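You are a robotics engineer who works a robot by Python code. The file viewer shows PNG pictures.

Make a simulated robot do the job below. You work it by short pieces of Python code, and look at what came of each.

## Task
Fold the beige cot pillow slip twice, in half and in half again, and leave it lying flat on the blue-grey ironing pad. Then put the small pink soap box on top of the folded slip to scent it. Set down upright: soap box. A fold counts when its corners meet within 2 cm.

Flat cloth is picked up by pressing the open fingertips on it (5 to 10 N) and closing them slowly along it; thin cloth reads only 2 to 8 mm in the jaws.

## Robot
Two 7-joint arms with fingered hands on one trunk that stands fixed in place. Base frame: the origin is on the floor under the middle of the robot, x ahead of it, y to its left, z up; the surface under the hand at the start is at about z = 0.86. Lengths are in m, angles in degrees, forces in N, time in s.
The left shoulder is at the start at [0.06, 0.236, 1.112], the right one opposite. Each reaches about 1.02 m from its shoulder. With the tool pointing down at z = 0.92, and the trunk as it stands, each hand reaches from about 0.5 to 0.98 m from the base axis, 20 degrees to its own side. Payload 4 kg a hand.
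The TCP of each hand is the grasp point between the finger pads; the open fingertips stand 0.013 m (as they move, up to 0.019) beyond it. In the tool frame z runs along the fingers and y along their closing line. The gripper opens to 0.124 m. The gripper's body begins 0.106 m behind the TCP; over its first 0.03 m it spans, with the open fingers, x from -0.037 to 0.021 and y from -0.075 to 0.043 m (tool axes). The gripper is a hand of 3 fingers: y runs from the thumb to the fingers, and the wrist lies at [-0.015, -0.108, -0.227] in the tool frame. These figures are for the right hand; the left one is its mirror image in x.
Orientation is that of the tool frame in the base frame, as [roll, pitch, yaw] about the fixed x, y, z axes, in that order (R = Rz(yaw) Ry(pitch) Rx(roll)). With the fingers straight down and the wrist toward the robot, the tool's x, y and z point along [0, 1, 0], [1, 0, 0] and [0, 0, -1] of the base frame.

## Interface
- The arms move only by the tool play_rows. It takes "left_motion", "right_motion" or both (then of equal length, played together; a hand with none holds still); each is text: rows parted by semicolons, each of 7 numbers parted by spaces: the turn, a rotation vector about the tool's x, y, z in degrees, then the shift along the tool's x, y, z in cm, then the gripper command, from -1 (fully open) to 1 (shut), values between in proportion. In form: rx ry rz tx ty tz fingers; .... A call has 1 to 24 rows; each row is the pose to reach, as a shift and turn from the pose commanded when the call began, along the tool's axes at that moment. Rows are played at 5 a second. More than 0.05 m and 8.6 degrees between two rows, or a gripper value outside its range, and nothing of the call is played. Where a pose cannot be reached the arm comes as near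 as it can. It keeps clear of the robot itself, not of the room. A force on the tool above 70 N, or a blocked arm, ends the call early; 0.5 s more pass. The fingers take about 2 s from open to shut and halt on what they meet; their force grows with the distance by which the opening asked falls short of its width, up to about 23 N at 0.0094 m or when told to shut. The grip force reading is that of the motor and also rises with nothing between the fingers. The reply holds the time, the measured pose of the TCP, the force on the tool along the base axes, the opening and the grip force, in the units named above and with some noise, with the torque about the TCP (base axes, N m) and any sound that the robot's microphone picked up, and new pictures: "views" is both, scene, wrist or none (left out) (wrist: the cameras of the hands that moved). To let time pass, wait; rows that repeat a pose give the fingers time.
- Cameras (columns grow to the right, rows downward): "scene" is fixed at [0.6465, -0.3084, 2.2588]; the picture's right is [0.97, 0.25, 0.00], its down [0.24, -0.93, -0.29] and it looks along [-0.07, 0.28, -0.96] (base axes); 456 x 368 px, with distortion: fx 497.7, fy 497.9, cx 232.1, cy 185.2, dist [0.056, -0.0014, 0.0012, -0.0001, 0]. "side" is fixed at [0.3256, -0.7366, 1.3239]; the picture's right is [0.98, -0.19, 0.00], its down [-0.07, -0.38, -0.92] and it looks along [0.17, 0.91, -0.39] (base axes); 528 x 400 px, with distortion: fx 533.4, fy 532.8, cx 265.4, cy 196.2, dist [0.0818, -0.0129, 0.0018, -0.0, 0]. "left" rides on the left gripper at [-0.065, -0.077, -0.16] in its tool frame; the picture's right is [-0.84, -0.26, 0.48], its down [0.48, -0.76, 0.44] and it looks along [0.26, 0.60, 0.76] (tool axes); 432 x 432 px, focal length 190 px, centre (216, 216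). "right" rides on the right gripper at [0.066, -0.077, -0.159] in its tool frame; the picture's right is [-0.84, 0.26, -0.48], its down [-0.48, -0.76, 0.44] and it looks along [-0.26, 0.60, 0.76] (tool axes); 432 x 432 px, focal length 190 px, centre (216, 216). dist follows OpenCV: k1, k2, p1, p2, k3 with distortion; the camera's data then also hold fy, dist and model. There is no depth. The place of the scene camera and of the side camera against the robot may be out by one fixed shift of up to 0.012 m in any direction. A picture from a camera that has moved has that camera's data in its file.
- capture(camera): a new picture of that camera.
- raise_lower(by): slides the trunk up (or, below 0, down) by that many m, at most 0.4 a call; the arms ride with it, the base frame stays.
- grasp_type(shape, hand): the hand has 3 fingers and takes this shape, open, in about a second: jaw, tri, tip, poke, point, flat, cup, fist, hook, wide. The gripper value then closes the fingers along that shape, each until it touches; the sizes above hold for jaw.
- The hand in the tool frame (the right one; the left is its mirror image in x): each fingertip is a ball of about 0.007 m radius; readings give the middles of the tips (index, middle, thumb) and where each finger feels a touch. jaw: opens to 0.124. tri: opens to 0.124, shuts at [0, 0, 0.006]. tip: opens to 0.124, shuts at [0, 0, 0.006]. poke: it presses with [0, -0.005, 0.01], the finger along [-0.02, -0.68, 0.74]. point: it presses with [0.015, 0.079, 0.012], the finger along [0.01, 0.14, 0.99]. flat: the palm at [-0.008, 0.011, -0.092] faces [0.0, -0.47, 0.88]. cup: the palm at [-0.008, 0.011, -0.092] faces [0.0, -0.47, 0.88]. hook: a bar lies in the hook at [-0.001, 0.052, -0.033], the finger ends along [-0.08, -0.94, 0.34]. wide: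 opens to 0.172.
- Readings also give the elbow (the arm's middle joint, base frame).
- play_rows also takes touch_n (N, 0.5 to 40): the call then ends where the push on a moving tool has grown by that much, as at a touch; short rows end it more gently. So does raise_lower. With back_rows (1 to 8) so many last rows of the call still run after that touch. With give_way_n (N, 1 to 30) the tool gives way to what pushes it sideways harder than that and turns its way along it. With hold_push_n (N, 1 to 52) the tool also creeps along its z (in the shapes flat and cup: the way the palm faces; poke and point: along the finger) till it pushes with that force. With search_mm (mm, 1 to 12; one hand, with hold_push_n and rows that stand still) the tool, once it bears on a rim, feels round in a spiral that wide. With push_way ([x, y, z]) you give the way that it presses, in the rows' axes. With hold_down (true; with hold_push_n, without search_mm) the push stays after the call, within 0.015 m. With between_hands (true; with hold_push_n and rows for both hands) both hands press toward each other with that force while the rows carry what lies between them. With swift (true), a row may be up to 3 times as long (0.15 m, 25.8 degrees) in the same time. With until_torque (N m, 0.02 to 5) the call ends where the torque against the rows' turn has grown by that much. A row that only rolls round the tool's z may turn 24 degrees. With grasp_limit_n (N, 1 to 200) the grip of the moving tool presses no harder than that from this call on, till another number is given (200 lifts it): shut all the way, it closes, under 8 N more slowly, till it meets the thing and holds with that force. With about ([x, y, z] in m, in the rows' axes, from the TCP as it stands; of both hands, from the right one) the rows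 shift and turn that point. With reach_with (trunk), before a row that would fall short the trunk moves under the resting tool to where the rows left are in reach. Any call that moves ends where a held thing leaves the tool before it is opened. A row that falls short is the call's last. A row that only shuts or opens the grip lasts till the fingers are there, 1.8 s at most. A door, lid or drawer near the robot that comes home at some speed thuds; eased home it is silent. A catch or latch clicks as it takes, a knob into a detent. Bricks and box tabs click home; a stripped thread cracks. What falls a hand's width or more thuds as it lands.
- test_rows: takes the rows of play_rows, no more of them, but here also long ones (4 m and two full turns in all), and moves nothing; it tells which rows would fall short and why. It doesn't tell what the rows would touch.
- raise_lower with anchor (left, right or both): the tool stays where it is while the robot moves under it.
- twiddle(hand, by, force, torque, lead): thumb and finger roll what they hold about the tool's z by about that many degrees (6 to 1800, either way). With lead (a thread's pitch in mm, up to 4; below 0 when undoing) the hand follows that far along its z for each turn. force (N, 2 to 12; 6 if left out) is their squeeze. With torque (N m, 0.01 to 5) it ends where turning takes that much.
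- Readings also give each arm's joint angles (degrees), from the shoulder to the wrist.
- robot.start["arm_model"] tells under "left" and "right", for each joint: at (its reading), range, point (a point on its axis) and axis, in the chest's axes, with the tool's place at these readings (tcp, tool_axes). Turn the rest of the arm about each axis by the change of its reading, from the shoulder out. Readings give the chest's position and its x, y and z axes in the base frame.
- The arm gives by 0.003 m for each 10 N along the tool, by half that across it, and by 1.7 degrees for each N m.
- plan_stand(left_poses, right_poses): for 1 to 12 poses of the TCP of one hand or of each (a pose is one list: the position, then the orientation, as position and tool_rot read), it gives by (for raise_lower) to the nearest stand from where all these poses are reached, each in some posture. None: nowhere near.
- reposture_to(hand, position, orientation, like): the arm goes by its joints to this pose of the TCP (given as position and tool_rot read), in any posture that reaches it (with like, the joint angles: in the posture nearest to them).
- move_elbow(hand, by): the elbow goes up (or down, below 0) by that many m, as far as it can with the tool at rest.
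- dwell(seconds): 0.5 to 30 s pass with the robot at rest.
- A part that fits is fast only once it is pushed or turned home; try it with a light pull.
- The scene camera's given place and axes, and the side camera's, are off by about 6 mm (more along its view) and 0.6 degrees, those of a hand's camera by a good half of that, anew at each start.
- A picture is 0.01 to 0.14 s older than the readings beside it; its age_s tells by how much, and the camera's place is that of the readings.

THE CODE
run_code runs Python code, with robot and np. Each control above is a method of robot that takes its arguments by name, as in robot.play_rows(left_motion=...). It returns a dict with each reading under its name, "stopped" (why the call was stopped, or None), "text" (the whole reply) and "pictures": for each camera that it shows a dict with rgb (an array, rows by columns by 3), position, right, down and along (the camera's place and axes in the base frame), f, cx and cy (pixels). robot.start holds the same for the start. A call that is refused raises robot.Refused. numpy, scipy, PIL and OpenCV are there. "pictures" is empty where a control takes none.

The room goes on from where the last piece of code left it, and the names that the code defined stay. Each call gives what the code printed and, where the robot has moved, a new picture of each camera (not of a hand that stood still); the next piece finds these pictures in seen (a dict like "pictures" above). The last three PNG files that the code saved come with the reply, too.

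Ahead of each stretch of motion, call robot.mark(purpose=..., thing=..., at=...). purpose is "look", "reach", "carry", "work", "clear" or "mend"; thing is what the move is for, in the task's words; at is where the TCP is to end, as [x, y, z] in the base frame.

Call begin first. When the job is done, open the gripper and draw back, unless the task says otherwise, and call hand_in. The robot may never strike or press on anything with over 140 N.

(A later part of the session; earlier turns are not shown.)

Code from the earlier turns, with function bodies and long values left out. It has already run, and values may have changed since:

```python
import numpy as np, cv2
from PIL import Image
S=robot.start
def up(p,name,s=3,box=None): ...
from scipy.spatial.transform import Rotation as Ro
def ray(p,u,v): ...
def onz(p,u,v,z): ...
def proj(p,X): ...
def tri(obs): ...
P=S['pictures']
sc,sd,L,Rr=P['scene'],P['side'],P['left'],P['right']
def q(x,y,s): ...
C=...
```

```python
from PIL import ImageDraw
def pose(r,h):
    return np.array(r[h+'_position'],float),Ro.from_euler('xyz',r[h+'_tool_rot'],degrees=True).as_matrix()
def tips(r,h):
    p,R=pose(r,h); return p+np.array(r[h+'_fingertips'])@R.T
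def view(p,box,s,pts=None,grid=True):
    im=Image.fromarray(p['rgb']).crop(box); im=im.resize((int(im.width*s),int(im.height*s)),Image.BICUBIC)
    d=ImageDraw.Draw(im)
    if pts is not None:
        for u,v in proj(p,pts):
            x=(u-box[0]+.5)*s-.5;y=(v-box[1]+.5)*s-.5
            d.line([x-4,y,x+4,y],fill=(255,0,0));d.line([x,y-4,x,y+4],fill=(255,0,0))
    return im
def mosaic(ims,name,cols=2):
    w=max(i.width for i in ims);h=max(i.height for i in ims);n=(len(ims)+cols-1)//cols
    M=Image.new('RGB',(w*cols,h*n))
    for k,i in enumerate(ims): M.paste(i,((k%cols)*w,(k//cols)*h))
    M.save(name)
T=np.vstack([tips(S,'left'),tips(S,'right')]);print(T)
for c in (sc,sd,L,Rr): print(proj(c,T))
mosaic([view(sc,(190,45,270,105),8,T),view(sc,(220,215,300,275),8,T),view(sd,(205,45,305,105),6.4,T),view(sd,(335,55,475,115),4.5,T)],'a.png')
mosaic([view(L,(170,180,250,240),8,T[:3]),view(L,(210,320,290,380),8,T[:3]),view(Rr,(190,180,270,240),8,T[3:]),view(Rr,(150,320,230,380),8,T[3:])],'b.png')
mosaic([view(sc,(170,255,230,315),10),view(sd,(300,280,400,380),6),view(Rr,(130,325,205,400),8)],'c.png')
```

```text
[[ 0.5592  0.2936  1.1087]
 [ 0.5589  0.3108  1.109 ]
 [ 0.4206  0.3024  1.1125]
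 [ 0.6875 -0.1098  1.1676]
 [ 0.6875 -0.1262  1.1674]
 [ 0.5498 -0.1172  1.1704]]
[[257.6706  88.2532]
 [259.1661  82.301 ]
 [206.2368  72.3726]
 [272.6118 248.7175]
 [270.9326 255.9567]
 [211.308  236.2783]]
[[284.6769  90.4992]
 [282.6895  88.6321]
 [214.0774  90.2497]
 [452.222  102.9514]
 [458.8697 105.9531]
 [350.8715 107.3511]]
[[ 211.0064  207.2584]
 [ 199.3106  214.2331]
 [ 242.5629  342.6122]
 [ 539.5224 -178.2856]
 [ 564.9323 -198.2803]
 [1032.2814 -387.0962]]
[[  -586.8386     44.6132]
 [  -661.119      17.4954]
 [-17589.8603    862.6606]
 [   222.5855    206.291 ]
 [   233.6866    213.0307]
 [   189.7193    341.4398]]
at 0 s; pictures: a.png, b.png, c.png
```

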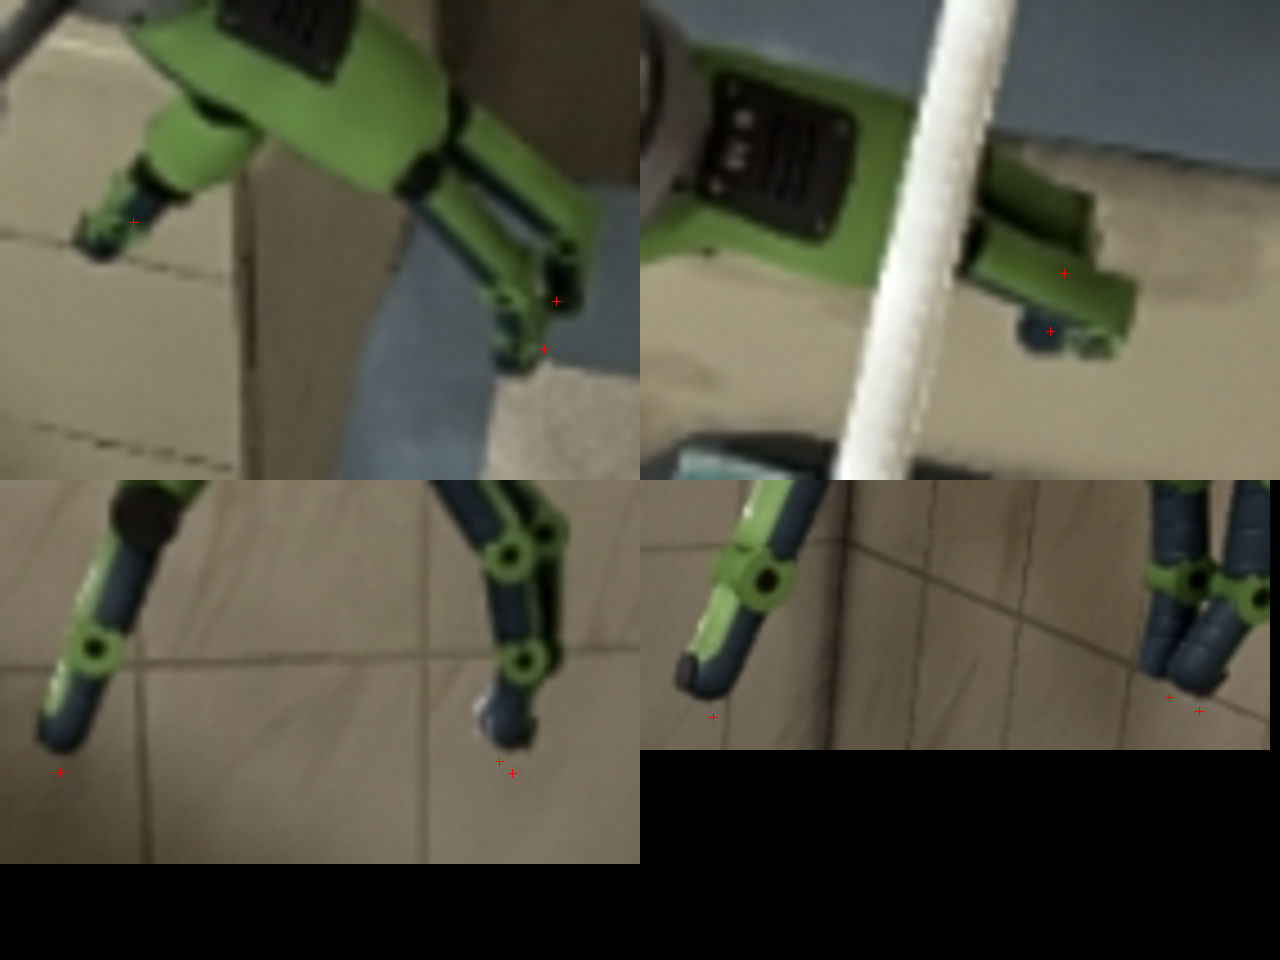

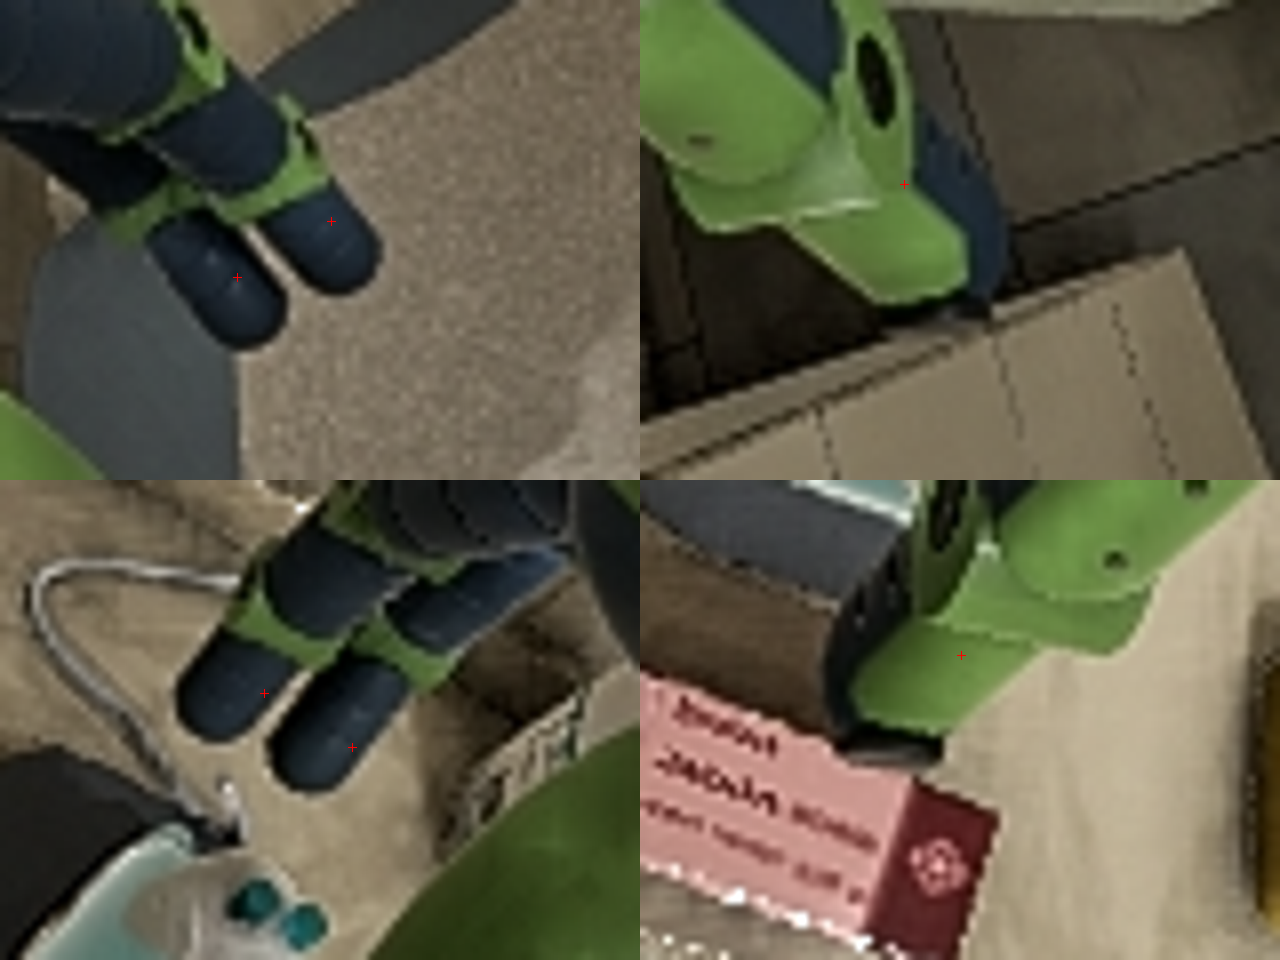

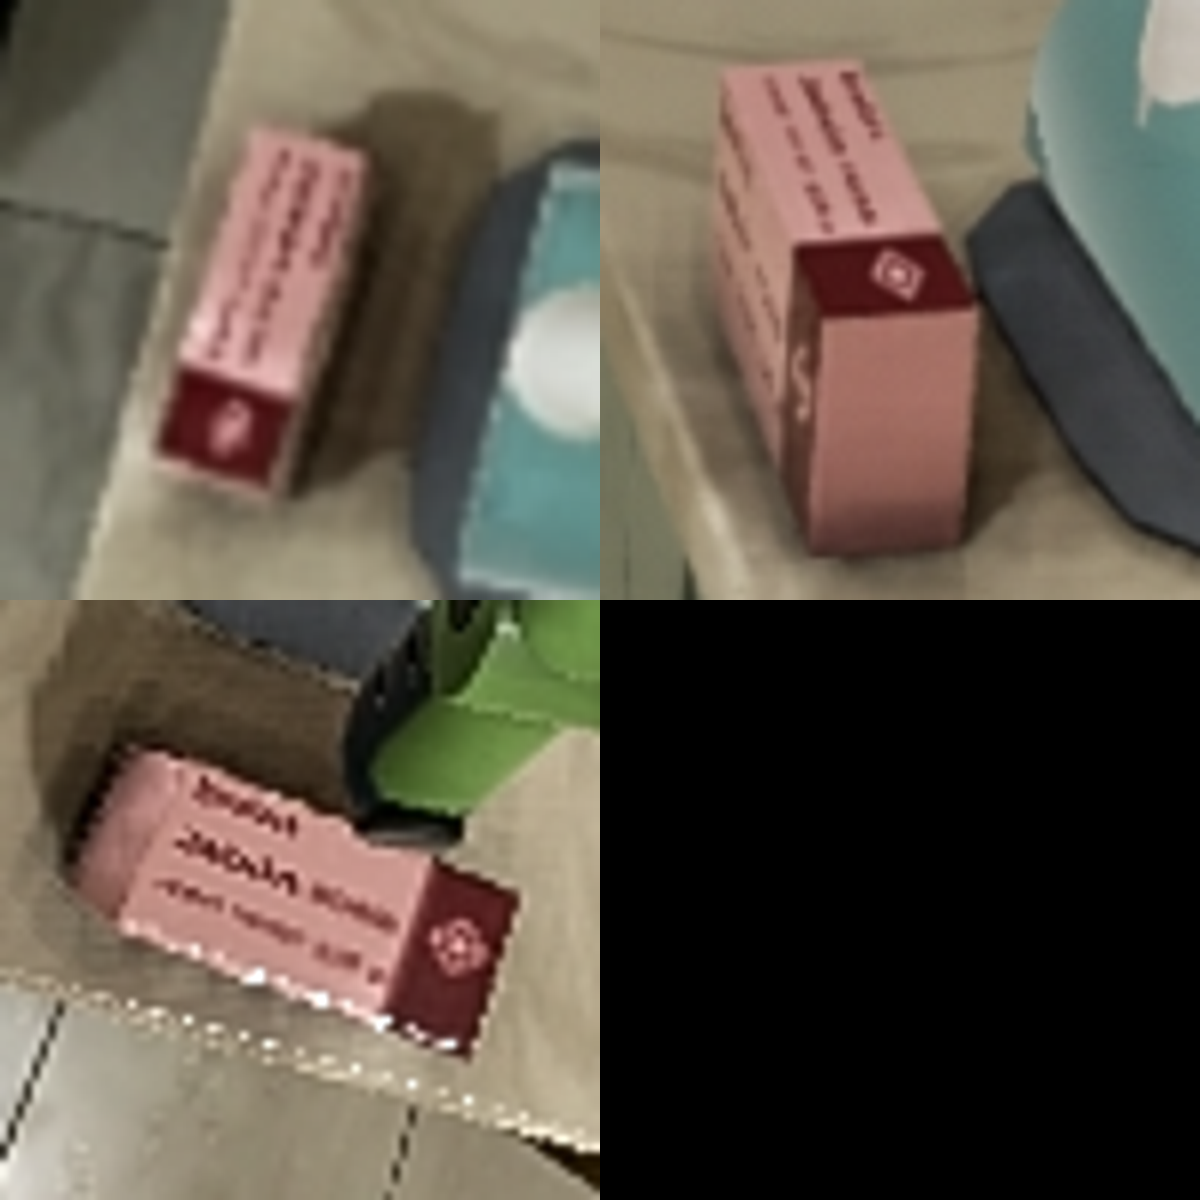

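```python
from scipy.optimize import least_squares
CN=['scene','side','left','right']
def corr(p,c):
    # c: rotation (cam axes, rad) + shift (cam axes, m)
    A=np.stack([p['right'],p['down'],p['along']],1)
    A2=A@Ro.from_rotvec(c[:3]).as_matrix()
    o=dict(p);o['right'],o['down'],o['along']=A2.T;o['position']=np.array(p['position'])+A@c[3:]
    return o
def z_(box,s,x,y,ox=0,oy=0): return (box[0]+(x-ox+.5)/s-.5,box[1]+(y-oy+.5)/s-.5)
bs=(200,60);bd=(230,140)
OB=[] # (cam name, pic, point name or xyz, (u,v), sigma)
def ob(c,n,uv,s=0.7,pic=None): OB.append((c,pic or P[c],n,np.array(uv,float),s))
ob('scene','NR',z_(bs,8,283,1072));ob('scene','FR',z_(bs,8,1065,1243));ob('scene','FL',z_(bs,8,1160,379));ob('scene','NL',z_(bs,8,418,243),1.5)
ob('side','NL',z_(bd,4,131,137));ob('side','NR',z_(bd,4,326,398));ob('side','FR',z_(bd,4,911,344));ob('side','FL',z_(bd,4,588,104))
ob('left','NL',q(659,881,3));ob('left','NR',q(1106,633,3));ob('left','FR',q(875,409,3))
ob('right','FR',q(349,538,3));ob('right','NR',q(81,858,3))
ob('scene','t1',z_(bs,8,436,846),1);ob('scene','t2',z_(bs,8,499,960),1);ob('scene','t3',z_(bs,8,388,964),1)
ob('side','t1',z_(bd,4,336,301),1);ob('side','t2',z_(bd,4,426,327),1);ob('side','t3',z_(bd,4,350,344),1)
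ob('left','t1',q(926,667,3),1);ob('left','t2',q(953,605,3),1);ob('left','t3',q(1001,638,3),1)
ob('right','t2',q(65,716,3),1);ob('right','t3',q(30,780,3),1.5)
b1=(170,255);b2=(300,280);b3=(130,325)
ob('scene','b1',z_(b1,10,254,125));ob('scene','b2',z_(b1,10,367,152));ob('scene','b3',z_(b1,10,272,490));ob('scene','b4',z_(b1,10,156,455))
ob('side','b1',z_(b2,6,722,68,600));ob('side','b2',z_(b2,6,860,61,600));ob('side','b3',z_(b2,6,978,306,600));ob('side','b4',z_(b2,6,821,318,600))
ob('right','b1',z_(b3,8,117,927,0,600));ob('right','b2',z_(b3,8,187,762,0,600));ob('right','b3',z_(b3,8,521,889,0,600));ob('right','b4',z_(b3,8,470,1058,0,600))
ob('side','b5',z_(b2,6,810,553,600));ob('side','b6',z_(b2,6,963,544,600))
ob('scene',T[0],z_((190,45),8,517,356),1.5);ob('scene',T[2],z_((190,45),8,100,241),1.5);ob('scene',T[4],z_((220,215),8,1041,331,640),1.5)
ob('side',T[2],z_((205,45),6.4,61,731,0,480),1.5);ob('side',T[0],z_((205,45),6.4,512,727,0,480),1.5)
ob('side',T[5],z_((335,55),4.5,707,677,640,480),2);ob('side',T[4],z_((335,55),4.5,1195,670,640,480),2)
def BA(extra=None,init=None):
    names=sorted({o[2] for o in OB if isinstance(o[2],str)})
    x0=np.zeros(24+3+3*len(names))
    for i,n in enumerate(names):
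        os_=[(o[1],*o[3]) for o in OB if isinstance(o[2],str) and o[2]==n]
        x0[27+3*i:30+3*i]=tri(os_)[0] if len(os_)>1 else onz(*os_[0],0.86)
    def f(x):
        cs={c:x[6*i:6*i+6] for i,c in enumerate(CN)};X={n:x[27+3*i:30+3*i] for i,n in enumerate(names)};r=[]
        for c,p,n,uv,s in OB:
            r+=list((proj(corr(p,cs[c]),X[n] if isinstance(n,str) else n)[0]-uv)/s)
        for c in CN:
            k=1 if c in('scene','side') else .55
            r+=list(cs[c][:3]/(np.radians(.5)*k))
            A=np.stack([P[c]['right'],P[c]['down'],P[c]['along']],1)
            sh=A.T@x[24:27] if k==1 else 0
            r+=list((cs[c][3:]-sh)/(np.array([.005,.005,.008])*k))
        r+=list(x[24:27]/.005)
        for n in('NL','FL','FR','t1','t2','t3'): r.append((X[n][2]-X['NR'][2])/.001)
        for n in('b2','b3','b4'): r.append((X[n][2]-X['b1'][2])/.0005)
        r+=list((X['b5']-X['b4'])[:2]/.0005)+list((X['b6']-X['b3'])[:2]/.0005)+[(X['b5'][2]-X['b6'][2])/.0005]
        if extra: r+=extra(X)
        return np.array(r)
    s=least_squares(f,x0,x_scale=0.01);x=s.x
    print('cost',2*s.cost,len(s.fun))
    return {c:x[6*i:6*i+6] for i,c in enumerate(CN)},{n:x[27+3*i:30+3*i] for i,n in enumerate(names)},s
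CS,X,s_=BA()
for k,v in CS.items(): print(k,np.degrees(v[:3]),v[3:])
for k,v in X.items(): print(k,v)
for o,r in zip(OB,s_.fun[:2*len(OB)].reshape(-1,2)):
    if np.abs(r).max()>1.2: print(o[0],o[2],r)
```

```text
cost 16.774497928484543 131
scene [0.3822 0.2614 0.6839] [0.0007 0.0038 0.0044]
side [-0.43   -0.2097 -0.0029] [ 0.0032  0.0066 -0.0028]
left [ 0.0999 -0.0293 -0.1591] [-0.0001 -0.0015  0.0005]
right [-0.0219  0.169   0.0144] [ 0.0024 -0.0008 -0.0015]
FL [0.8219 0.4266 0.8706]
FR [0.847  0.0858 0.8704]
NL [0.5359 0.4211 0.8708]
NR [0.5628 0.0802 0.8707]
b1 [ 0.5103 -0.1556  0.9191]
b2 [ 0.5413 -0.157   0.9191]
b3 [ 0.5377 -0.2453  0.9191]
b4 [ 0.506  -0.2434  0.9191]
b5 [ 0.506  -0.2433  0.8607]
b6 [ 0.5378 -0.2454  0.8606]
t1 [0.5954 0.179  0.8706]
t2 [0.6288 0.1404 0.8709]
t3 [0.5895 0.1294 0.8708]
at 0 s; pictures: none, as the robot has not moved
```

```python
def cc(name,p): return corr(p,CS[name])
def top(p,z,x0=0.46,x1=0.92,y0=-0.02,y1=0.52,s=1500,pts=None,g=0.05):
    # up = +x, left = +y
    W=int((y1-y0)*s);H=int((x1-x0)*s)
    yy,xx=np.meshgrid(y1-(np.arange(W)+.5)/s,x1-(np.arange(H)+.5)/s)
    Xw=np.stack([xx.ravel(),yy.ravel(),np.full(xx.size,z)],1)-p['position']
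    c=np.stack([Xw@p['right'],Xw@p['down'],Xw@p['along']],1)
    a,b=c[:,0]/c[:,2],c[:,1]/c[:,2]
    if 'dist' in p:
        k1,k2,p1,p2,k3=p['dist'];r2=a*a+b*b;k=1+k1*r2+k2*r2*r2
        a,b=a*k+2*p1*a*b+p2*(r2+2*a*a),b*k+p1*(r2+2*b*b)+2*p2*a*b
    u=(a*p['f']+p['cx']);v=(b*p.get('fy',p['f'])+p['cy']);u[c[:,2]<=0]=-10
    im=cv2.remap(p['rgb'],u.reshape(H,W).astype(np.float32),v.reshape(H,W).astype(np.float32),cv2.INTER_CUBIC)
    im=Image.fromarray(im);d=ImageDraw.Draw(im,'RGBA')
    for x in np.arange(np.ceil(x0/g)*g,x1,g):
        d.line([0,(x1-x)*s,W,(x1-x)*s],fill=(255,255,0,60));d.text((2,(x1-x)*s),'%.2f'%x,fill=(255,255,0))
    for y in np.arange(np.ceil(y0/g)*g,y1,g):
        d.line([(y1-y)*s,0,(y1-y)*s,H],fill=(255,255,0,60));d.text(((y1-y)*s+2,2),'%.2f'%y,fill=(255,255,0))
    if pts is not None:
        for pt in pts:
            a,b=(y1-pt[1])*s,(x1-pt[0])*s;d.line([a-5,b,a+5,b],fill=(255,0,0));d.line([a,b-5,a,b+5],fill=(255,0,0))
    return im
CO=[X[k] for k in('NL','NR','FR','FL')]
mosaic([top(cc(n,P[n]),0.8706,pts=CO) for n in CN],'a.png')
# hanging towels
print('pink corner',tri([(cc('right',Rr),*q(995,352,3)),(cc('scene',sc),*q(1113,950,3))]))
for z in (1.3,1.4,1.5,1.6,1.7): print(z,onz(cc('scene',sc),*q(832,365,3),z),onz(cc('scene',sc),*q(875,260,3),z))
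```

```text
pink corner (array([ 0.8951, -0.2077,  1.2612]), [0.0025, 0.0025])
1.3 [0.6371 0.1326 1.3   ] [0.6495 0.219  1.3   ]
1.4 [0.6382 0.0861 1.4   ] [0.6494 0.1635 1.4   ]
1.5 [0.6393 0.0397 1.5   ] [0.6492 0.1079 1.5   ]
1.6 [ 0.6405 -0.0068  1.6   ] [0.649  0.0524 1.6   ]
1.7 [ 0.6416 -0.0533  1.7   ] [ 0.6488 -0.0031  1.7   ]
at 0 s; pictures: a.png
```

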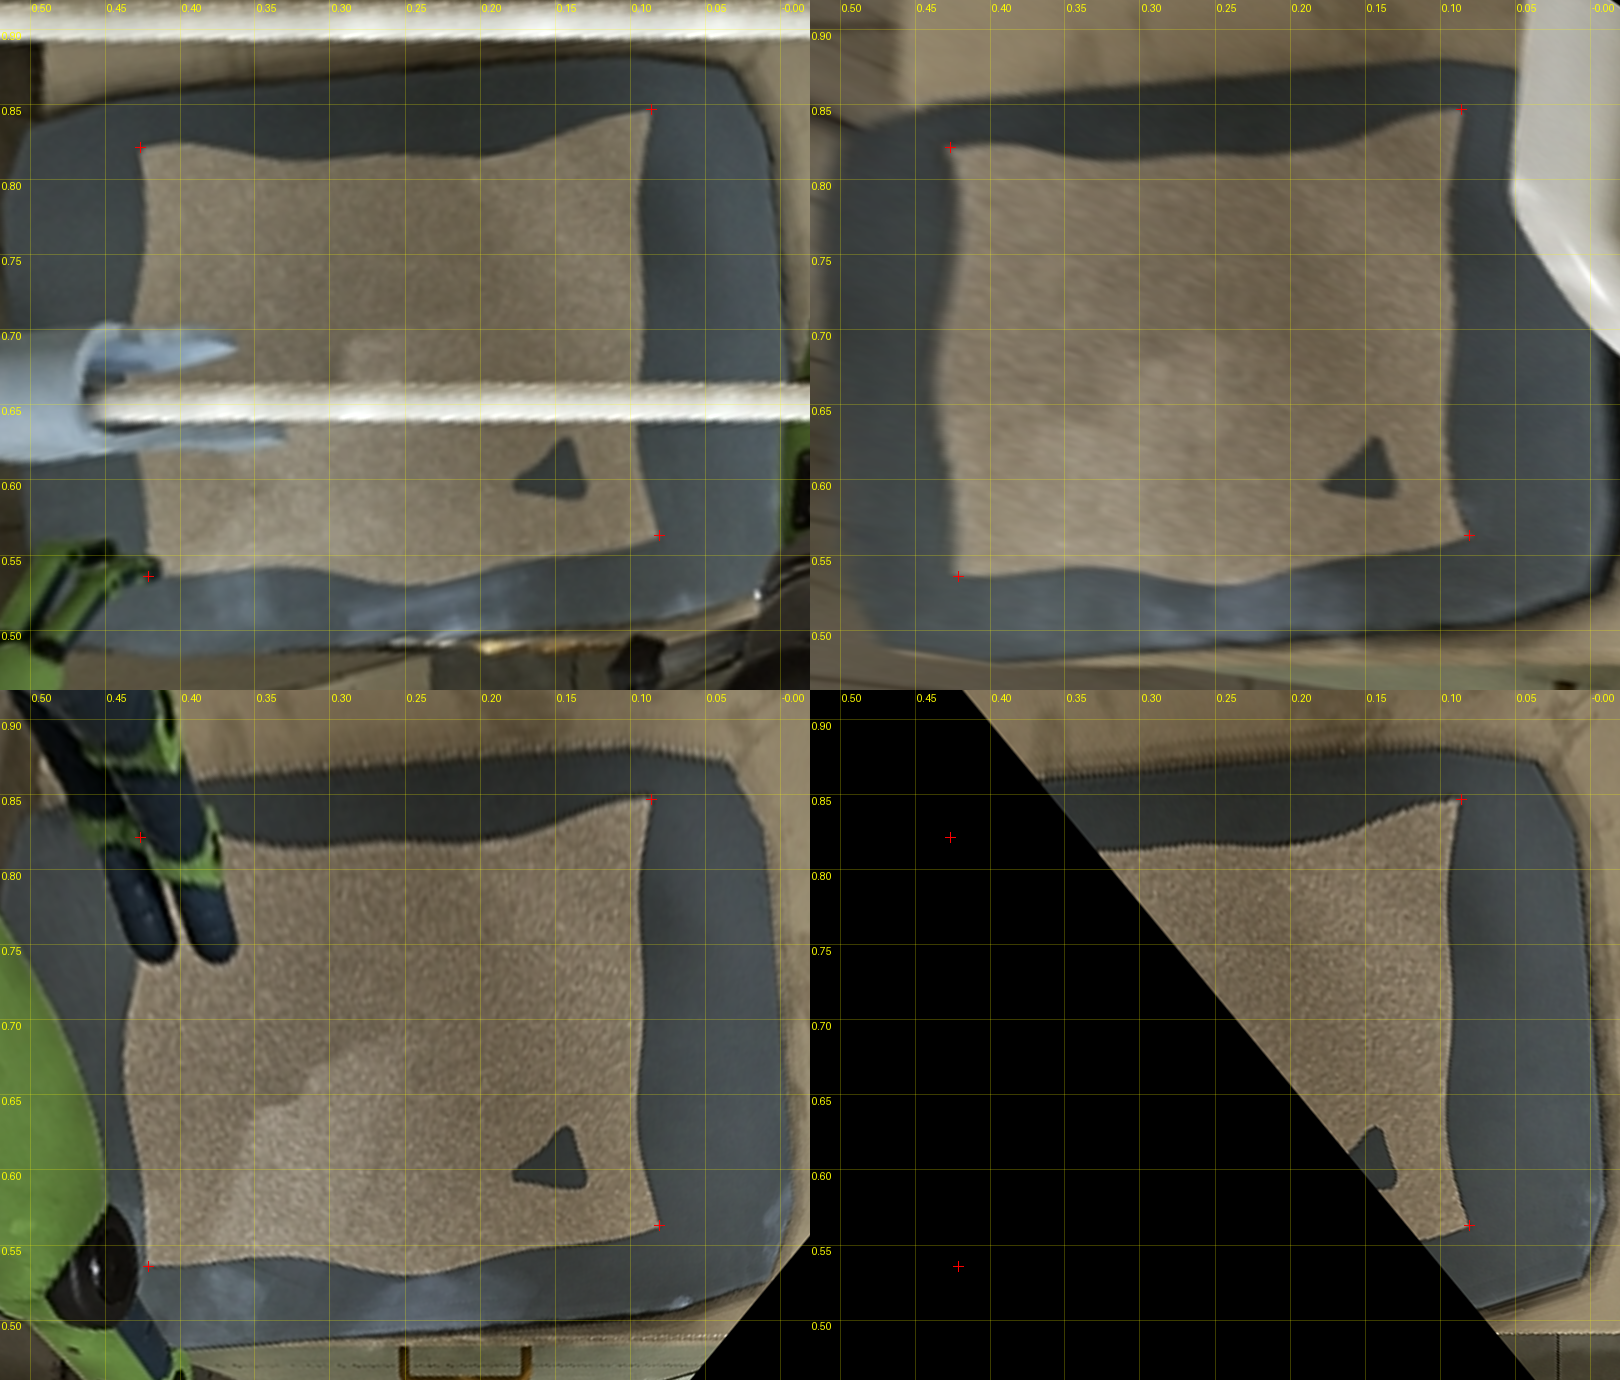

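```python
from scipy.spatial.transform import Slerp
from scipy.interpolate import PchipInterpolator, CubicSpline
last=S
def Rt(yaw,tilt=0,roll=0):
    # yaw: heading of the tool's y (thumb->fingers); tilt>0: fingertips swing toward that heading
    R0=np.array([[0,1,0],[1,0,0],[0,0,-1.]]).T
    return Ro.from_euler('z',yaw,degrees=True).as_matrix()@Ro.from_euler('y',-tilt,degrees=True).as_matrix()@Ro.from_euler('x',roll,degrees=True).as_matrix()@R0
def rows(base,ps):
    p0,R0=base;out=[]
    for p,R,g in ps:
        rv=Ro.from_matrix(R0.T@R).as_rotvec(degrees=True);t=R0.T@(np.array(p)-p0)*100
        out.append(' '.join('%.3f'%v for v in [*rv,*t,g]))
    return '; '.join(out)
def path(keys,n,ease=True,ts=None):
    # keys: list of (p,R,g), first = start
    Pp=np.array([k[0] for k in keys],float)
    if ts is None:
        d=np.linalg.norm(np.diff(Pp,axis=0),axis=1)+1e-4;ts=np.r_[0,np.cumsum(d)]/d.sum()
    f=PchipInterpolator(ts,Pp) if len(keys)>2 else (lambda t:Pp[0]+t*(Pp[1]-Pp[0]))
    sl=Slerp(ts,Ro.from_matrix([k[1] for k in keys]));o=[]
    for i in range(1,n+1):
        t=i/n
        if ease: t=.4*t+.6*(.5-.5*np.cos(np.pi*t))
        t=min(t,1.)
        o.append((np.array(f(t)),sl(t).as_matrix(),float(np.interp(t,ts,[k[2] for k in keys]))))
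    return o
def show(r):
    print('t',r['time_s'],'stopped',r['stopped'])
    for h in('left','right'):
        print(h,r[h+'_position'],r[h+'_tool_rot'],'F',r[h+'_contact_force'],'w',r[h+'_width'],'gf',r[h+'_grasp_force'],'\n    tips',r[h+'_fingertips'],'q',r[h+'_joint angles'],'elb',r[h+'_elbow'])
CMD={h:pose(S,h) for h in('left','right')};G={'left':-1,'right':-1}
def here(h): return (CMD[h][0],CMD[h][1],G[h])
def play(left=None,right=None,**kw):
    global last
    a={}
    for h,ps in(('left',left),('right',right)):
        if ps: a[h+'_motion']=rows(CMD[h],ps)
    r=robot.play_rows(**a,**kw);last=r
    for h,ps in(('left',left),('right',right)):
        if ps:
            G[h]=ps[-1][2]
            CMD[h]=pose(r,h) if (r['stopped'] or 'hold_push_n' in kw) else (np.array(ps[-1][0],float),ps[-1][1])
    show(r);return r
def test(left=None,right=None):
    a={}
    for h,ps in(('left',left),('right',right)):
        if ps: a[h+'_motion']=rows(CMD[h],ps)
    print(robot.test_rows(**a)['text'])
print(Ro.from_matrix(Rt(0)).as_euler('xyz',degrees=True),Rt(0,40)[:,2])
gl=np.array([0.787,0.407]);gr=np.array([0.806,0.108])
def seq(g):
    return [([*g,0.93],Rt(3),.32),([*g,0.885],Rt(3),.32),([g[0]-.1,g[1],0.97],Rt(3,20),1),([g[0]-.2,g[1],0.895],Rt(3,40),1),([g[0]-.24,g[1],0.95],Rt(3,40),1)]
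test(seq(gl),seq(gr))
```

```text
[180.   0.  90.] [ 0.6428  0.     -0.766 ]
left hand would fall short: row 4 (row 4: the arm would meet the other arm; short by 0.074 m and 12.0 degrees; another posture of the arm reaches the last pose; with reach_with the robot looks for a place from which the rows are in reach)
left fingertips at the last pose, as now bent (base frame): [[0.602, 0.401, 0.992], [0.601, 0.418, 0.992], [0.495, 0.404, 0.905]]
right fingertips at the last pose, as now bent (base frame): [[0.622, 0.119, 0.992], [0.622, 0.102, 0.992], [0.514, 0.105, 0.906]]
at 0 s; pictures: scene, side
```

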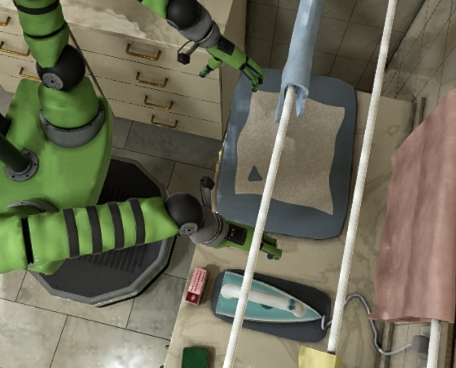

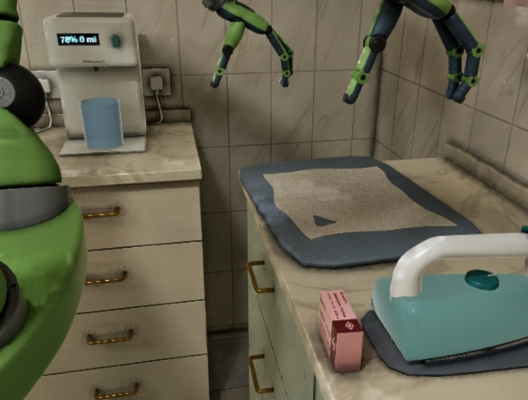

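```python
def seq(g,yaw,tilt,yaw2=None):
    yaw2=yaw if yaw2 is None else yaw2
    o=[([*g,0.93],Rt(yaw),.32),([*g,0.885],Rt(yaw),.32)]
    for t in np.linspace(0,1,9)[1:]:
        a=np.pi*t
        R=Ro.from_euler('y',-tilt*t,degrees=True).as_matrix()@Rt(yaw+(yaw2-yaw)*t)
        o.append(([g[0]-.1+.1*np.cos(a),g[1],0.885+.01*t+.08*np.sin(a)],R,1))
    o.append(([g[0]-.24,g[1],0.95],R,1))
    return o
for yl,yr,t in[(3,3,40),(3,3,25),(-8,14,40),(-15,20,40),(3,20,40),(-8,14,55)]:
    print(yl,yr,t);test(seq(gl,yl,t),seq(gr,yr,t))
```

```text
3 3 40
left hand would fall short: row 8 (row 8: the arm would meet the other arm; short by 0.014 m and 2.0 degrees; another posture of the arm reaches the last pose; with reach_with the robot looks for a place from which the rows are in reach)
left fingertips at the last pose, as now bent (base frame): [[0.602, 0.402, 0.992], [0.602, 0.419, 0.992], [0.495, 0.403, 0.906]]
right fingertips at the last pose, as now bent (base frame): [[0.622, 0.119, 0.992], [0.622, 0.102, 0.992], [0.514, 0.104, 0.906]]
3 3 25
left hand would fall short: row 10 (row 10: the arm would meet the other arm; short by 0.021 m and 2.0 degrees; another posture of the arm reaches the last pose; with reach_with the robot looks for a place from which the rows are in reach)
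left fingertips at the last pose, as now bent (base frame): [[0.611, 0.402, 0.976], [0.61, 0.419, 0.976], [0.485, 0.403, 0.92]]
right fingertips at the last pose, as now bent (base frame): [[0.63, 0.119, 0.976], [0.631, 0.102, 0.977], [0.504, 0.104, 0.921]]
-8 14 40
left hand would fall short: row 9 (row 9: the arm would meet the other arm; short by 0.024 m and 4.0 degrees; another posture of the arm reaches the last pose; with reach_with the robot looks for a place from which the rows are in reach)
left fingertips at the last pose, as now bent (base frame): [[0.601, 0.389, 0.991], [0.602, 0.406, 0.992], [0.495, 0.416, 0.906]]
right fingertips at the last pose, as now bent (base frame): [[0.619, 0.132, 0.99], [0.622, 0.116, 0.992], [0.516, 0.091, 0.907]]
-15 20 40
every row is in reach
left fingertips at the last pose, as now bent (base frame): [[0.599, 0.381, 0.989], [0.602, 0.397, 0.992], [0.496, 0.424, 0.907]]
right fingertips at the last pose, as now bent (base frame): [[0.617, 0.139, 0.988], [0.621, 0.123, 0.992], [0.518, 0.084, 0.908]]
3 20 40
left hand would fall short: row 9 (row 9: the arm would meet the other arm; short by 0.013 m and 2.0 degrees; another posture of the arm reaches the last pose; with reach_with the robot looks for a place from which the rows are in reach)
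left fingertips at the last pose, as now bent (base frame): [[0.602, 0.402, 0.992], [0.602, 0.419, 0.992], [0.495, 0.403, 0.906]]
right fingertips at the last pose, as now bent (base frame): [[0.617, 0.139, 0.988], [0.621, 0.123, 0.992], [0.518, 0.084, 0.908]]
-8 14 55
every row is in reach
left fingertips at the last pose, as now bent (base frame): [[0.589, 0.389, 1.004], [0.59, 0.406, 1.006], [0.509, 0.416, 0.894]]
right fingertips at the last pose, as now bent (base frame): [[0.607, 0.132, 1.002], [0.61, 0.116, 1.006], [0.529, 0.091, 0.896]]
at 0 s; pictures: scene, side
```

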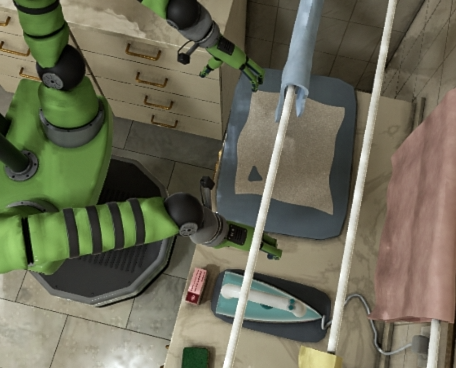

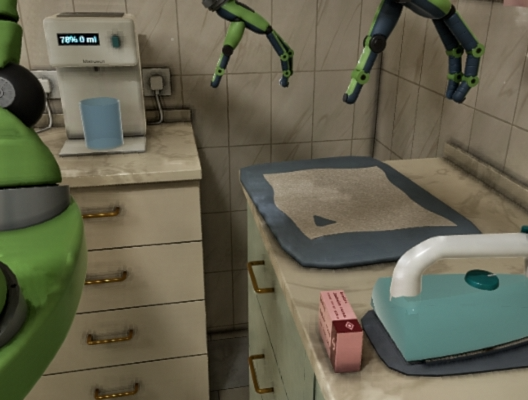

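```python
AM=S['arm_model']
def fk(h,qd,chest=np.array([0.0006,0.0002,1.1121])):
    m=AM[h];R=np.eye(3);t=np.zeros(3);pts=[];axs=[]
    for a0,qq,p,ax in zip(m['at'],qd,m['point'],m['axis']):
        p=np.array(p);ax=np.array(ax)/np.linalg.norm(ax)
        pts.append(R@p+t+chest);axs.append(R@ax)
        Rj=Ro.from_rotvec(ax*np.radians(qq-a0)).as_matrix()
        t=R@(p-Rj@p)+t;R=R@Rj
    return R@np.array(m['tcp'])+t+chest,R@np.array(m['tool_axes']).T,np.array(pts),np.array(axs)
def ik(h,q0,p,R,**k):
    qd=np.array(q0,float)
    for it in range(200):
        pp,RR,pts,axs=fk(h,qd,**k)
        e=np.r_[np.array(p)-pp,Ro.from_matrix(R@RR.T).as_rotvec()]
        if np.linalg.norm(e)<1e-4:break
        J=np.vstack([np.cross(axs,pp-pts).T,axs.T])
        dq=J.T@np.linalg.solve(J@J.T+1e-4*np.eye(6),e);dq*=min(1,.05/np.abs(dq).max())
        qd+=np.degrees(dq)
    return qd,pts
for h,g in(('left',gl),('right',gr)):
    qd=S[h+'_joint angles']
    for p,R,_ in seq(g,3,40):
        qd,pts=ik(h,qd,p,R);print(h,np.round(p,2),np.round(qd),pts[3].round(2),pts[5].round(2))
for yl,yr,t in[(3,3,40)]:
    test(seq(gl,yl,t),None);test(None,seq(gr,yr,t))
for yl,yr,t in[(-10,10,50),(-10,3,50),(-15,3,40),(-5,10,50),(3,3,55),(-12,12,45)]:
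    print(yl,yr,t);test(seq(gl,yl,t),seq(gr,yr,t))
```

```text
left [0.79 0.41 0.93] [ 19.  44.   8.  78. -39.  21.  13.] [0.35 0.41 1.33] [0.68 0.42 1.16]
left [0.79 0.41 0.88] [ 18.  47.   5.  78. -40.  16.  15.] [0.36 0.41 1.31] [0.68 0.42 1.11]
left [0.78 0.41 0.92] [ 16.  42.   1.  85. -42.   9.  18.] [0.34 0.4  1.34] [0.65 0.42 1.13]
left [0.76 0.41 0.94] [ 11.  36.  -7.  94. -42.  -0.  22.] [0.32 0.39 1.38] [0.61 0.42 1.15]
left [0.73 0.41 0.96] [  3.  31. -19. 104. -38. -12.  21.] [0.29 0.37 1.41] [0.56 0.42 1.15]
left [0.69 0.41 0.97] [ -2.  27. -27. 114. -32. -23.  15.] [0.27 0.36 1.43] [0.51 0.42 1.15]
left [0.65 0.41 0.97] [ -3.  24. -30. 123. -29. -35.  10.] [0.26 0.36 1.44] [0.45 0.42 1.12]
left [0.62 0.41 0.95] [ -0.  25. -31. 130. -29. -48.   6.] [0.26 0.37 1.43] [0.41 0.42 1.09]
left [0.59 0.41 0.92] [  4.  30. -31. 134. -29. -63.   4.] [0.28 0.38 1.41] [0.38 0.42 1.05]
left [0.59 0.41 0.9 ] [  8.  37. -30. 135. -29. -77.   3.] [0.32 0.39 1.37] [0.36 0.42 1.  ]
left [0.55 0.41 0.95] [  6.  26. -33. 143. -34. -72.   2.] [0.26 0.39 1.42] [0.32 0.42 1.05]
right [0.81 0.11 0.93] [-29.  69.  -6.  55. -44.  37.  50.] [ 0.4  -0.1   1.27] [0.7  0.09 1.16]
right [0.81 0.11 0.88] [-29.  72.  -8.  56. -45.  33.  53.] [ 0.4  -0.09  1.25] [0.7  0.09 1.11]
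right [0.8  0.11 0.92] [-34.  68. -14.  64. -49.  27.  62.] [ 0.38 -0.08  1.29] [0.67 0.09 1.13]
right [0.78 0.11 0.94] [-43.  64. -25.  75. -54.  19.  74.] [ 0.34 -0.06  1.33] [0.63 0.09 1.15]
right [0.74 0.11 0.96] [-57.  64. -42.  86. -59.   9.  90.] [ 0.28 -0.01  1.35] [0.58 0.09 1.15]
right [0.71 0.11 0.97] [-74.  74. -62.  97. -53.  -5. 102.] [0.2  0.07 1.32] [0.53 0.09 1.15]
right [0.67 0.11 0.97] [-85.  86. -73. 106. -42. -14. 104.] [0.13 0.13 1.26] [0.48 0.09 1.13]
right [0.64 0.11 0.95] [-93.  97. -76. 113. -31. -19. 106.] [0.08 0.16 1.19] [0.43 0.09 1.09]
right [0.61 0.11 0.92] [-99. 108. -76. 117. -21. -21. 108.] [0.04 0.16 1.12] [0.4  0.09 1.05]
right [0.61 0.11 0.9 ] [-104.  119.  -75.  117.  -12.  -20.  111.] [0.01 0.15 1.04] [0.38 0.09 1.  ]
right [0.57 0.11 0.95] [-109.  111.  -75.  124.  -18.  -19.  109.] [-0.03  0.15  1.1 ] [0.34 0.09 1.06]
every row is in reach
left fingertips at the last pose, as now bent (base frame): [[0.602, 0.402, 0.992], [0.602, 0.419, 0.992], [0.495, 0.403, 0.906]]
every row is in reach
right fingertips at the last pose, as now bent (base frame): [[0.622, 0.119, 0.992], [0.622, 0.102, 0.992], [0.514, 0.104, 0.906]]
-10 10 50
left hand would fall short: row 8 (row 8: the arm would meet the other arm; short by 0.026 m and 4.0 degrees; another posture of the arm reaches the last pose; with reach_with the robot looks for a place from which the rows are in reach)
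left fingertips at the last pose, as now bent (base frame): [[0.593, 0.387, 0.999], [0.594, 0.403, 1.002], [0.504, 0.418, 0.898]]
right fingertips at the last pose, as now bent (base frame): [[0.613, 0.128, 1.0], [0.614, 0.111, 1.002], [0.524, 0.096, 0.898]]
-10 3 50
every row is in reach
left fingertips at the last pose, as now bent (base frame): [[0.593, 0.387, 0.999], [0.594, 0.403, 1.002], [0.504, 0.418, 0.898]]
right fingertips at the last pose, as now bent (base frame): [[0.614, 0.119, 1.001], [0.614, 0.102, 1.002], [0.523, 0.104, 0.898]]
-15 3 40
every row is in reach
left fingertips at the last pose, as now bent (base frame): [[0.599, 0.381, 0.989], [0.602, 0.397, 0.992], [0.496, 0.424, 0.907]]
right fingertips at the last pose, as now bent (base frame): [[0.622, 0.119, 0.992], [0.622, 0.102, 0.992], [0.514, 0.104, 0.906]]
-5 10 50
left hand would fall short: row 8 (row 8: the arm would meet the other arm; short by 0.026 m and 4.0 degrees; another posture of the arm reaches the last pose; with reach_with the robot looks for a place from which the rows are in reach)
left fingertips at the last pose, as now bent (base frame): [[0.594, 0.393, 1.0], [0.594, 0.409, 1.002], [0.503, 0.412, 0.897]]
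right fingertips at the last pose, as now bent (base frame): [[0.613, 0.128, 1.0], [0.614, 0.111, 1.002], [0.524, 0.096, 0.898]]
3 3 55
left hand would fall short: row 7 (row 7: the arm would meet the other arm; short by 0.02 m and 4.0 degrees; another posture of the arm reaches the last pose; with reach_with the robot looks for a place from which the rows are in reach)
left fingertips at the last pose, as now bent (base frame): [[0.59, 0.402, 1.005], [0.589, 0.419, 1.005], [0.508, 0.403, 0.894]]
right fingertips at the last pose, as now bent (base frame): [[0.609, 0.119, 1.005], [0.61, 0.102, 1.006], [0.528, 0.104, 0.894]]
-12 12 45
left hand would fall short: row 8 (row 8: the arm would meet the other arm; short by 0.014 m and 2.0 degrees; another posture of the arm reaches the last pose; with reach_with the robot looks for a place from which the rows are in reach)
left fingertips at the last pose, as now bent (base frame): [[0.596, 0.384, 0.995], [0.599, 0.401, 0.997], [0.5, 0.421, 0.902]]
right fingertips at the last pose, as now bent (base frame): [[0.616, 0.13, 0.995], [0.619, 0.113, 0.997], [0.52, 0.094, 0.903]]
at 0 s; pictures: scene, side
```

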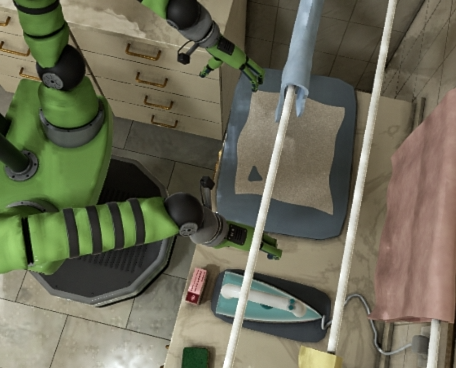

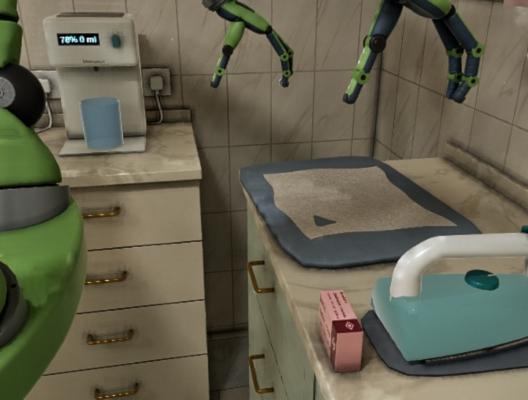

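```python
def sim(h,ps,q0=None,chest=None,verbose=False):
    qd=np.array(q0 if q0 is not None else last[h+'_joint angles'],float)
    ch=np.array(chest if chest is not None else last['chest position'])
    o=[]
    for p,R,_ in ps:
        qd,pts=ik(h,qd,p,R,chest=ch);o.append((qd.copy(),pts[3],pts[5]))
        if verbose: print(np.round(p,2),np.round(qd),pts[3].round(2),pts[5].round(2))
    return o
for dz in(0,0.1):
  for yr in(3,20,30,40):
    for t in(0,25,40):
        o=sim('right',seq(gr,yr,t),chest=[0,0,1.112+dz]);print(dz,yr,t,o[1][1].round(2),np.round(o[-2][0]),o[-2][1].round(2))
for yl,yr,t in[(3,30,40),(-10,30,40),(3,40,40),(3,3,0),(-15,25,35)]:
    print(yl,yr,t);test(seq(gl,yl,t),seq(gr,yr,t))
```

```text
0 3 0 [ 0.4  -0.09  1.25] [-58.  57. -30. 102. -58.  13.  90.] [ 0.26 -0.03  1.39]
0 3 25 [ 0.4  -0.09  1.25] [-94.  99. -72. 114. -32. -20. 108.] [0.07 0.16 1.18]
0 3 40 [ 0.4  -0.09  1.25] [-104.  119.  -75.  117.  -12.  -20.  111.] [0.01 0.15 1.04]
0 20 0 [ 0.42 -0.13  1.25] [-54.  55. -30. 103. -51.   2.  66.] [ 0.28 -0.05  1.39]
0 20 25 [ 0.42 -0.13  1.25] [-87.  87. -65. 117. -15. -30.  66.] [0.11 0.14 1.25]
0 20 40 [ 0.42 -0.13  1.25] [-97. 105. -68. 120.   8. -35.  64.] [0.05 0.16 1.13]
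0 30 0 [ 0.43 -0.15  1.24] [-47.  52. -22. 103. -47.   0.  48.] [ 0.3  -0.09  1.39]
0 30 25 [ 0.43 -0.15  1.24] [-81.  77. -58. 117. -12. -34.  43.] [0.15 0.1  1.31]
0 30 40 [ 0.43 -0.15  1.24] [-89.  92. -61. 121.  10. -44.  38.] [0.1  0.15 1.22]
0 40 0 [ 0.44 -0.17  1.22] [-36.  50. -10. 103. -43.   2.  29.] [ 0.33 -0.14  1.39]
0 40 25 [ 0.44 -0.17  1.22] [-72.  67. -49. 117. -13. -35.  22.] [0.2  0.04 1.36]
0 40 40 [ 0.44 -0.17  1.22] [-79.  78. -52. 122.   7. -50.  14.] [0.16 0.1  1.3 ]
0.1 3 0 [ 0.42 -0.08  1.29] [-64.  75. -42. 100. -53.  -2.  98.] [0.25 0.06 1.4 ]
0.1 3 25 [ 0.42 -0.08  1.29] [-93. 111. -67. 110. -18. -21. 107.] [0.07 0.16 1.19]
0.1 3 40 [ 0.42 -0.08  1.29] [-106.  131.  -68.  111.   -1.  -15.  112.] [0.01 0.13 1.06]
0.1 20 0 [ 0.43 -0.12  1.29] [-59.  72. -40. 102. -42. -12.  67.] [0.28 0.03 1.41]
0.1 20 25 [ 0.43 -0.12  1.29] [-85. 100. -60. 113.  -2. -33.  64.] [0.12 0.15 1.26]
0.1 20 40 [ 0.43 -0.12  1.29] [-96. 117. -62. 114.  22. -34.  63.] [0.05 0.16 1.14]
0.1 30 0 [ 0.44 -0.15  1.28] [-51.  67. -32. 102. -39. -13.  49.] [ 0.31 -0.01  1.43]
0.1 30 25 [ 0.44 -0.15  1.28] [-77.  89. -53. 113.  -0. -40.  40.] [0.18 0.13 1.33]
0.1 30 40 [ 0.44 -0.15  1.28] [-85. 102. -54. 115.  22. -48.  35.] [0.12 0.16 1.24]
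0.1 40 0 [ 0.45 -0.17  1.26] [-40.  63. -20. 101. -40. -11.  31.] [ 0.35 -0.07  1.43]
0.1 40 25 [ 0.45 -0.17  1.26] [-66.  79. -44. 113.  -4. -43.  18.] [0.24 0.08 1.38]
0.1 40 40 [ 0.45 -0.17  1.26] [-73.  89. -45. 116.  15. -57.  11.] [0.2  0.12 1.32]
3 30 40
every row is in reach
left fingertips at the last pose, as now bent (base frame): [[0.602, 0.402, 0.992], [0.602, 0.419, 0.992], [0.495, 0.403, 0.906]]
right fingertips at the last pose, as now bent (base frame): [[0.612, 0.149, 0.984], [0.618, 0.134, 0.989], [0.521, 0.073, 0.912]]
-10 30 40
every row is in reach
left fingertips at the last pose, as now bent (base frame): [[0.6, 0.387, 0.991], [0.602, 0.403, 0.992], [0.495, 0.418, 0.906]]
right fingertips at the last pose, as now bent (base frame): [[0.612, 0.149, 0.984], [0.618, 0.134, 0.989], [0.521, 0.073, 0.912]]
3 40 40
every row is in reach
left fingertips at the last pose, as now bent (base frame): [[0.602, 0.402, 0.992], [0.602, 0.419, 0.992], [0.495, 0.403, 0.906]]
right fingertips at the last pose, as now bent (base frame): [[0.606, 0.158, 0.979], [0.614, 0.145, 0.986], [0.527, 0.064, 0.916]]
3 3 0
every row is in reach
left fingertips at the last pose, as now bent (base frame): [[0.615, 0.402, 0.947], [0.614, 0.419, 0.947], [0.477, 0.403, 0.949]]
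right fingertips at the last pose, as now bent (base frame): [[0.634, 0.119, 0.947], [0.635, 0.102, 0.947], [0.497, 0.104, 0.95]]
-15 25 35
every row is in reach
left fingertips at the last pose, as now bent (base frame): [[0.602, 0.381, 0.985], [0.605, 0.397, 0.987], [0.493, 0.424, 0.912]]
right fingertips at the last pose, as now bent (base frame): [[0.617, 0.144, 0.982], [0.623, 0.129, 0.986], [0.516, 0.079, 0.914]]
at 0 s; pictures: scene, side
```

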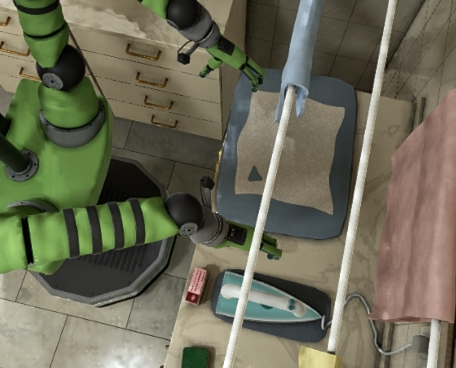

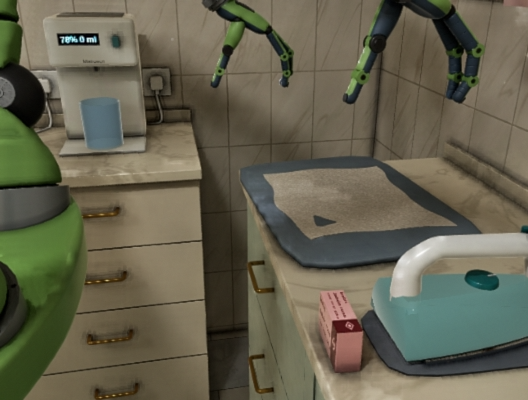

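```python
def swivel(h,q0,dz,chest):
    qd=np.array(q0,float);p,R,pts,_=fk(h,qd,chest=chest);z0=pts[3][2]
    for i in range(400):
        _,_,pts,axs=fk(h,qd,chest=chest)
        if (pts[3][2]-z0-dz)*np.sign(dz)>=0:break
        J=np.vstack([np.cross(axs,p-pts).T,axs.T]);n=np.linalg.svd(J)[2][-1]
        e=fk(h,qd+n,chest=chest)[2][3]-pts[3]
        n*=np.sign(e[1])*(-1 if h=='right' else 1)*(-np.sign(dz))
        qd,_=ik(h,qd+n,p,R,chest=chest)
    return qd
ch=np.array([0,0,1.112])
for yr in(3,15,25):
  q1=sim('right',seq(gr,yr,0)[:1])[0][0]
  for dz in(-.04,-.08,-.12):
    q2=swivel('right',q1,dz,ch)
    for t in(25,40):
        o=sim('right',seq(gr,yr,t),q0=q2);print(yr,dz,t,o[0][1].round(2),np.round(o[0][0]),np.round(o[-2][0]),o[-2][1].round(2))
```

```text
3 -0.04 25 [ 0.43 -0.16  1.23] [-14.  72.  30.  55. -82.  51.  61.] [ -22.   58.   19.  114. -132.   68.  136.] [ 0.38 -0.16  1.33]
3 -0.04 40 [ 0.43 -0.16  1.23] [-14.  72.  30.  55. -82.  51.  61.] [ -26.   63.   15.  117. -143.   85.  147.] [ 0.39 -0.12  1.31]
3 -0.08 25 [ 0.45 -0.19  1.19] [ -7.  78.  49.  55. -99.  60.  61.] [  -5.   66.   39.  114. -139.   81.  123.] [ 0.43 -0.23  1.26]
3 -0.08 40 [ 0.45 -0.19  1.19] [ -7.  78.  49.  55. -99.  60.  61.] [  -9.   70.   33.  117. -153.   94.  131.] [ 0.44 -0.2   1.24]
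3 -0.12 25 [ 0.45 -0.19  1.15] [  -2.   84.   65.   55. -113.   68.   58.] [   6.   77.   54.  114. -147.   90.  110.] [ 0.45 -0.27  1.17]
3 -0.12 40 [ 0.45 -0.19  1.15] [  -2.   84.   65.   55. -113.   68.   58.] [   3.   80.   46.  117. -163.  100.  117.] [ 0.46 -0.24  1.16]
15 -0.04 25 [ 0.44 -0.18  1.23] [-11.  72.  32.  56. -77.  45.  46.] [ -18.   56.   21.  116. -139.   63.  128.] [ 0.39 -0.19  1.33]
15 -0.04 40 [ 0.44 -0.18  1.23] [-11.  72.  32.  56. -77.  45.  46.] [ -21.   62.   18.  119. -152.   81.  136.] [ 0.4  -0.16  1.31]
15 -0.08 25 [ 0.45 -0.2   1.19] [ -4.  77.  50.  56. -94.  54.  47.] [  -2.   65.   41.  116. -144.   74.  113.] [ 0.43 -0.25  1.26]
15 -0.08 40 [ 0.45 -0.2   1.19] [ -4.  77.  50.  56. -94.  54.  47.] [  -4.   70.   35.  120. -159.   89.  120.] [ 0.44 -0.22  1.23]
15 -0.12 25 [ 0.46 -0.21  1.15] [  -0.   83.   65.   56. -108.   62.   45.] [   9.   76.   54.  116. -150.   82.  100.] [ 0.45 -0.29  1.17]
15 -0.12 40 [ 0.46 -0.21  1.15] [  -0.   83.   65.   56. -108.   62.   45.] [   6.   79.   47.  120. -167.   93.  105.] [ 0.45 -0.27  1.16]
25 -0.04 25 [ 0.44 -0.19  1.23] [ -8.  72.  35.  56. -73.  42.  32.] [ -13.   56.   24.  117. -145.   58.  119.] [ 0.4  -0.21  1.33]
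25 -0.04 40 [ 0.44 -0.19  1.23] [ -8.  72.  35.  56. -73.  42.  32.] [ -15.   61.   22.  121. -158.   77.  125.] [ 0.41 -0.19  1.3 ]
25 -0.08 25 [ 0.45 -0.21  1.19] [ -2.  78.  53.  56. -90.  51.  34.] [   3.   66.   44.  117. -147.   68.  102.] [ 0.43 -0.28  1.25]
25 -0.08 40 [ 0.45 -0.21  1.19] [ -2.  78.  53.  56. -90.  51.  34.] [   1.   70.   39.  121. -164.   83.  108.] [ 0.44 -0.26  1.22]
25 -0.12 25 [ 0.46 -0.22  1.15] [   2.   84.   68.   56. -104.   59.   32.] [  13.   77.   57.  117. -151.   76.   88.] [ 0.45 -0.31  1.16]
25 -0.12 40 [ 0.46 -0.22  1.15] [   2.   84.   68.   56. -104.   59.   32.] [  11.   80.   51.  121. -170.   86.   93.] [ 0.45 -0.3   1.14]
at 0 s; pictures: none, as the robot has not moved
```

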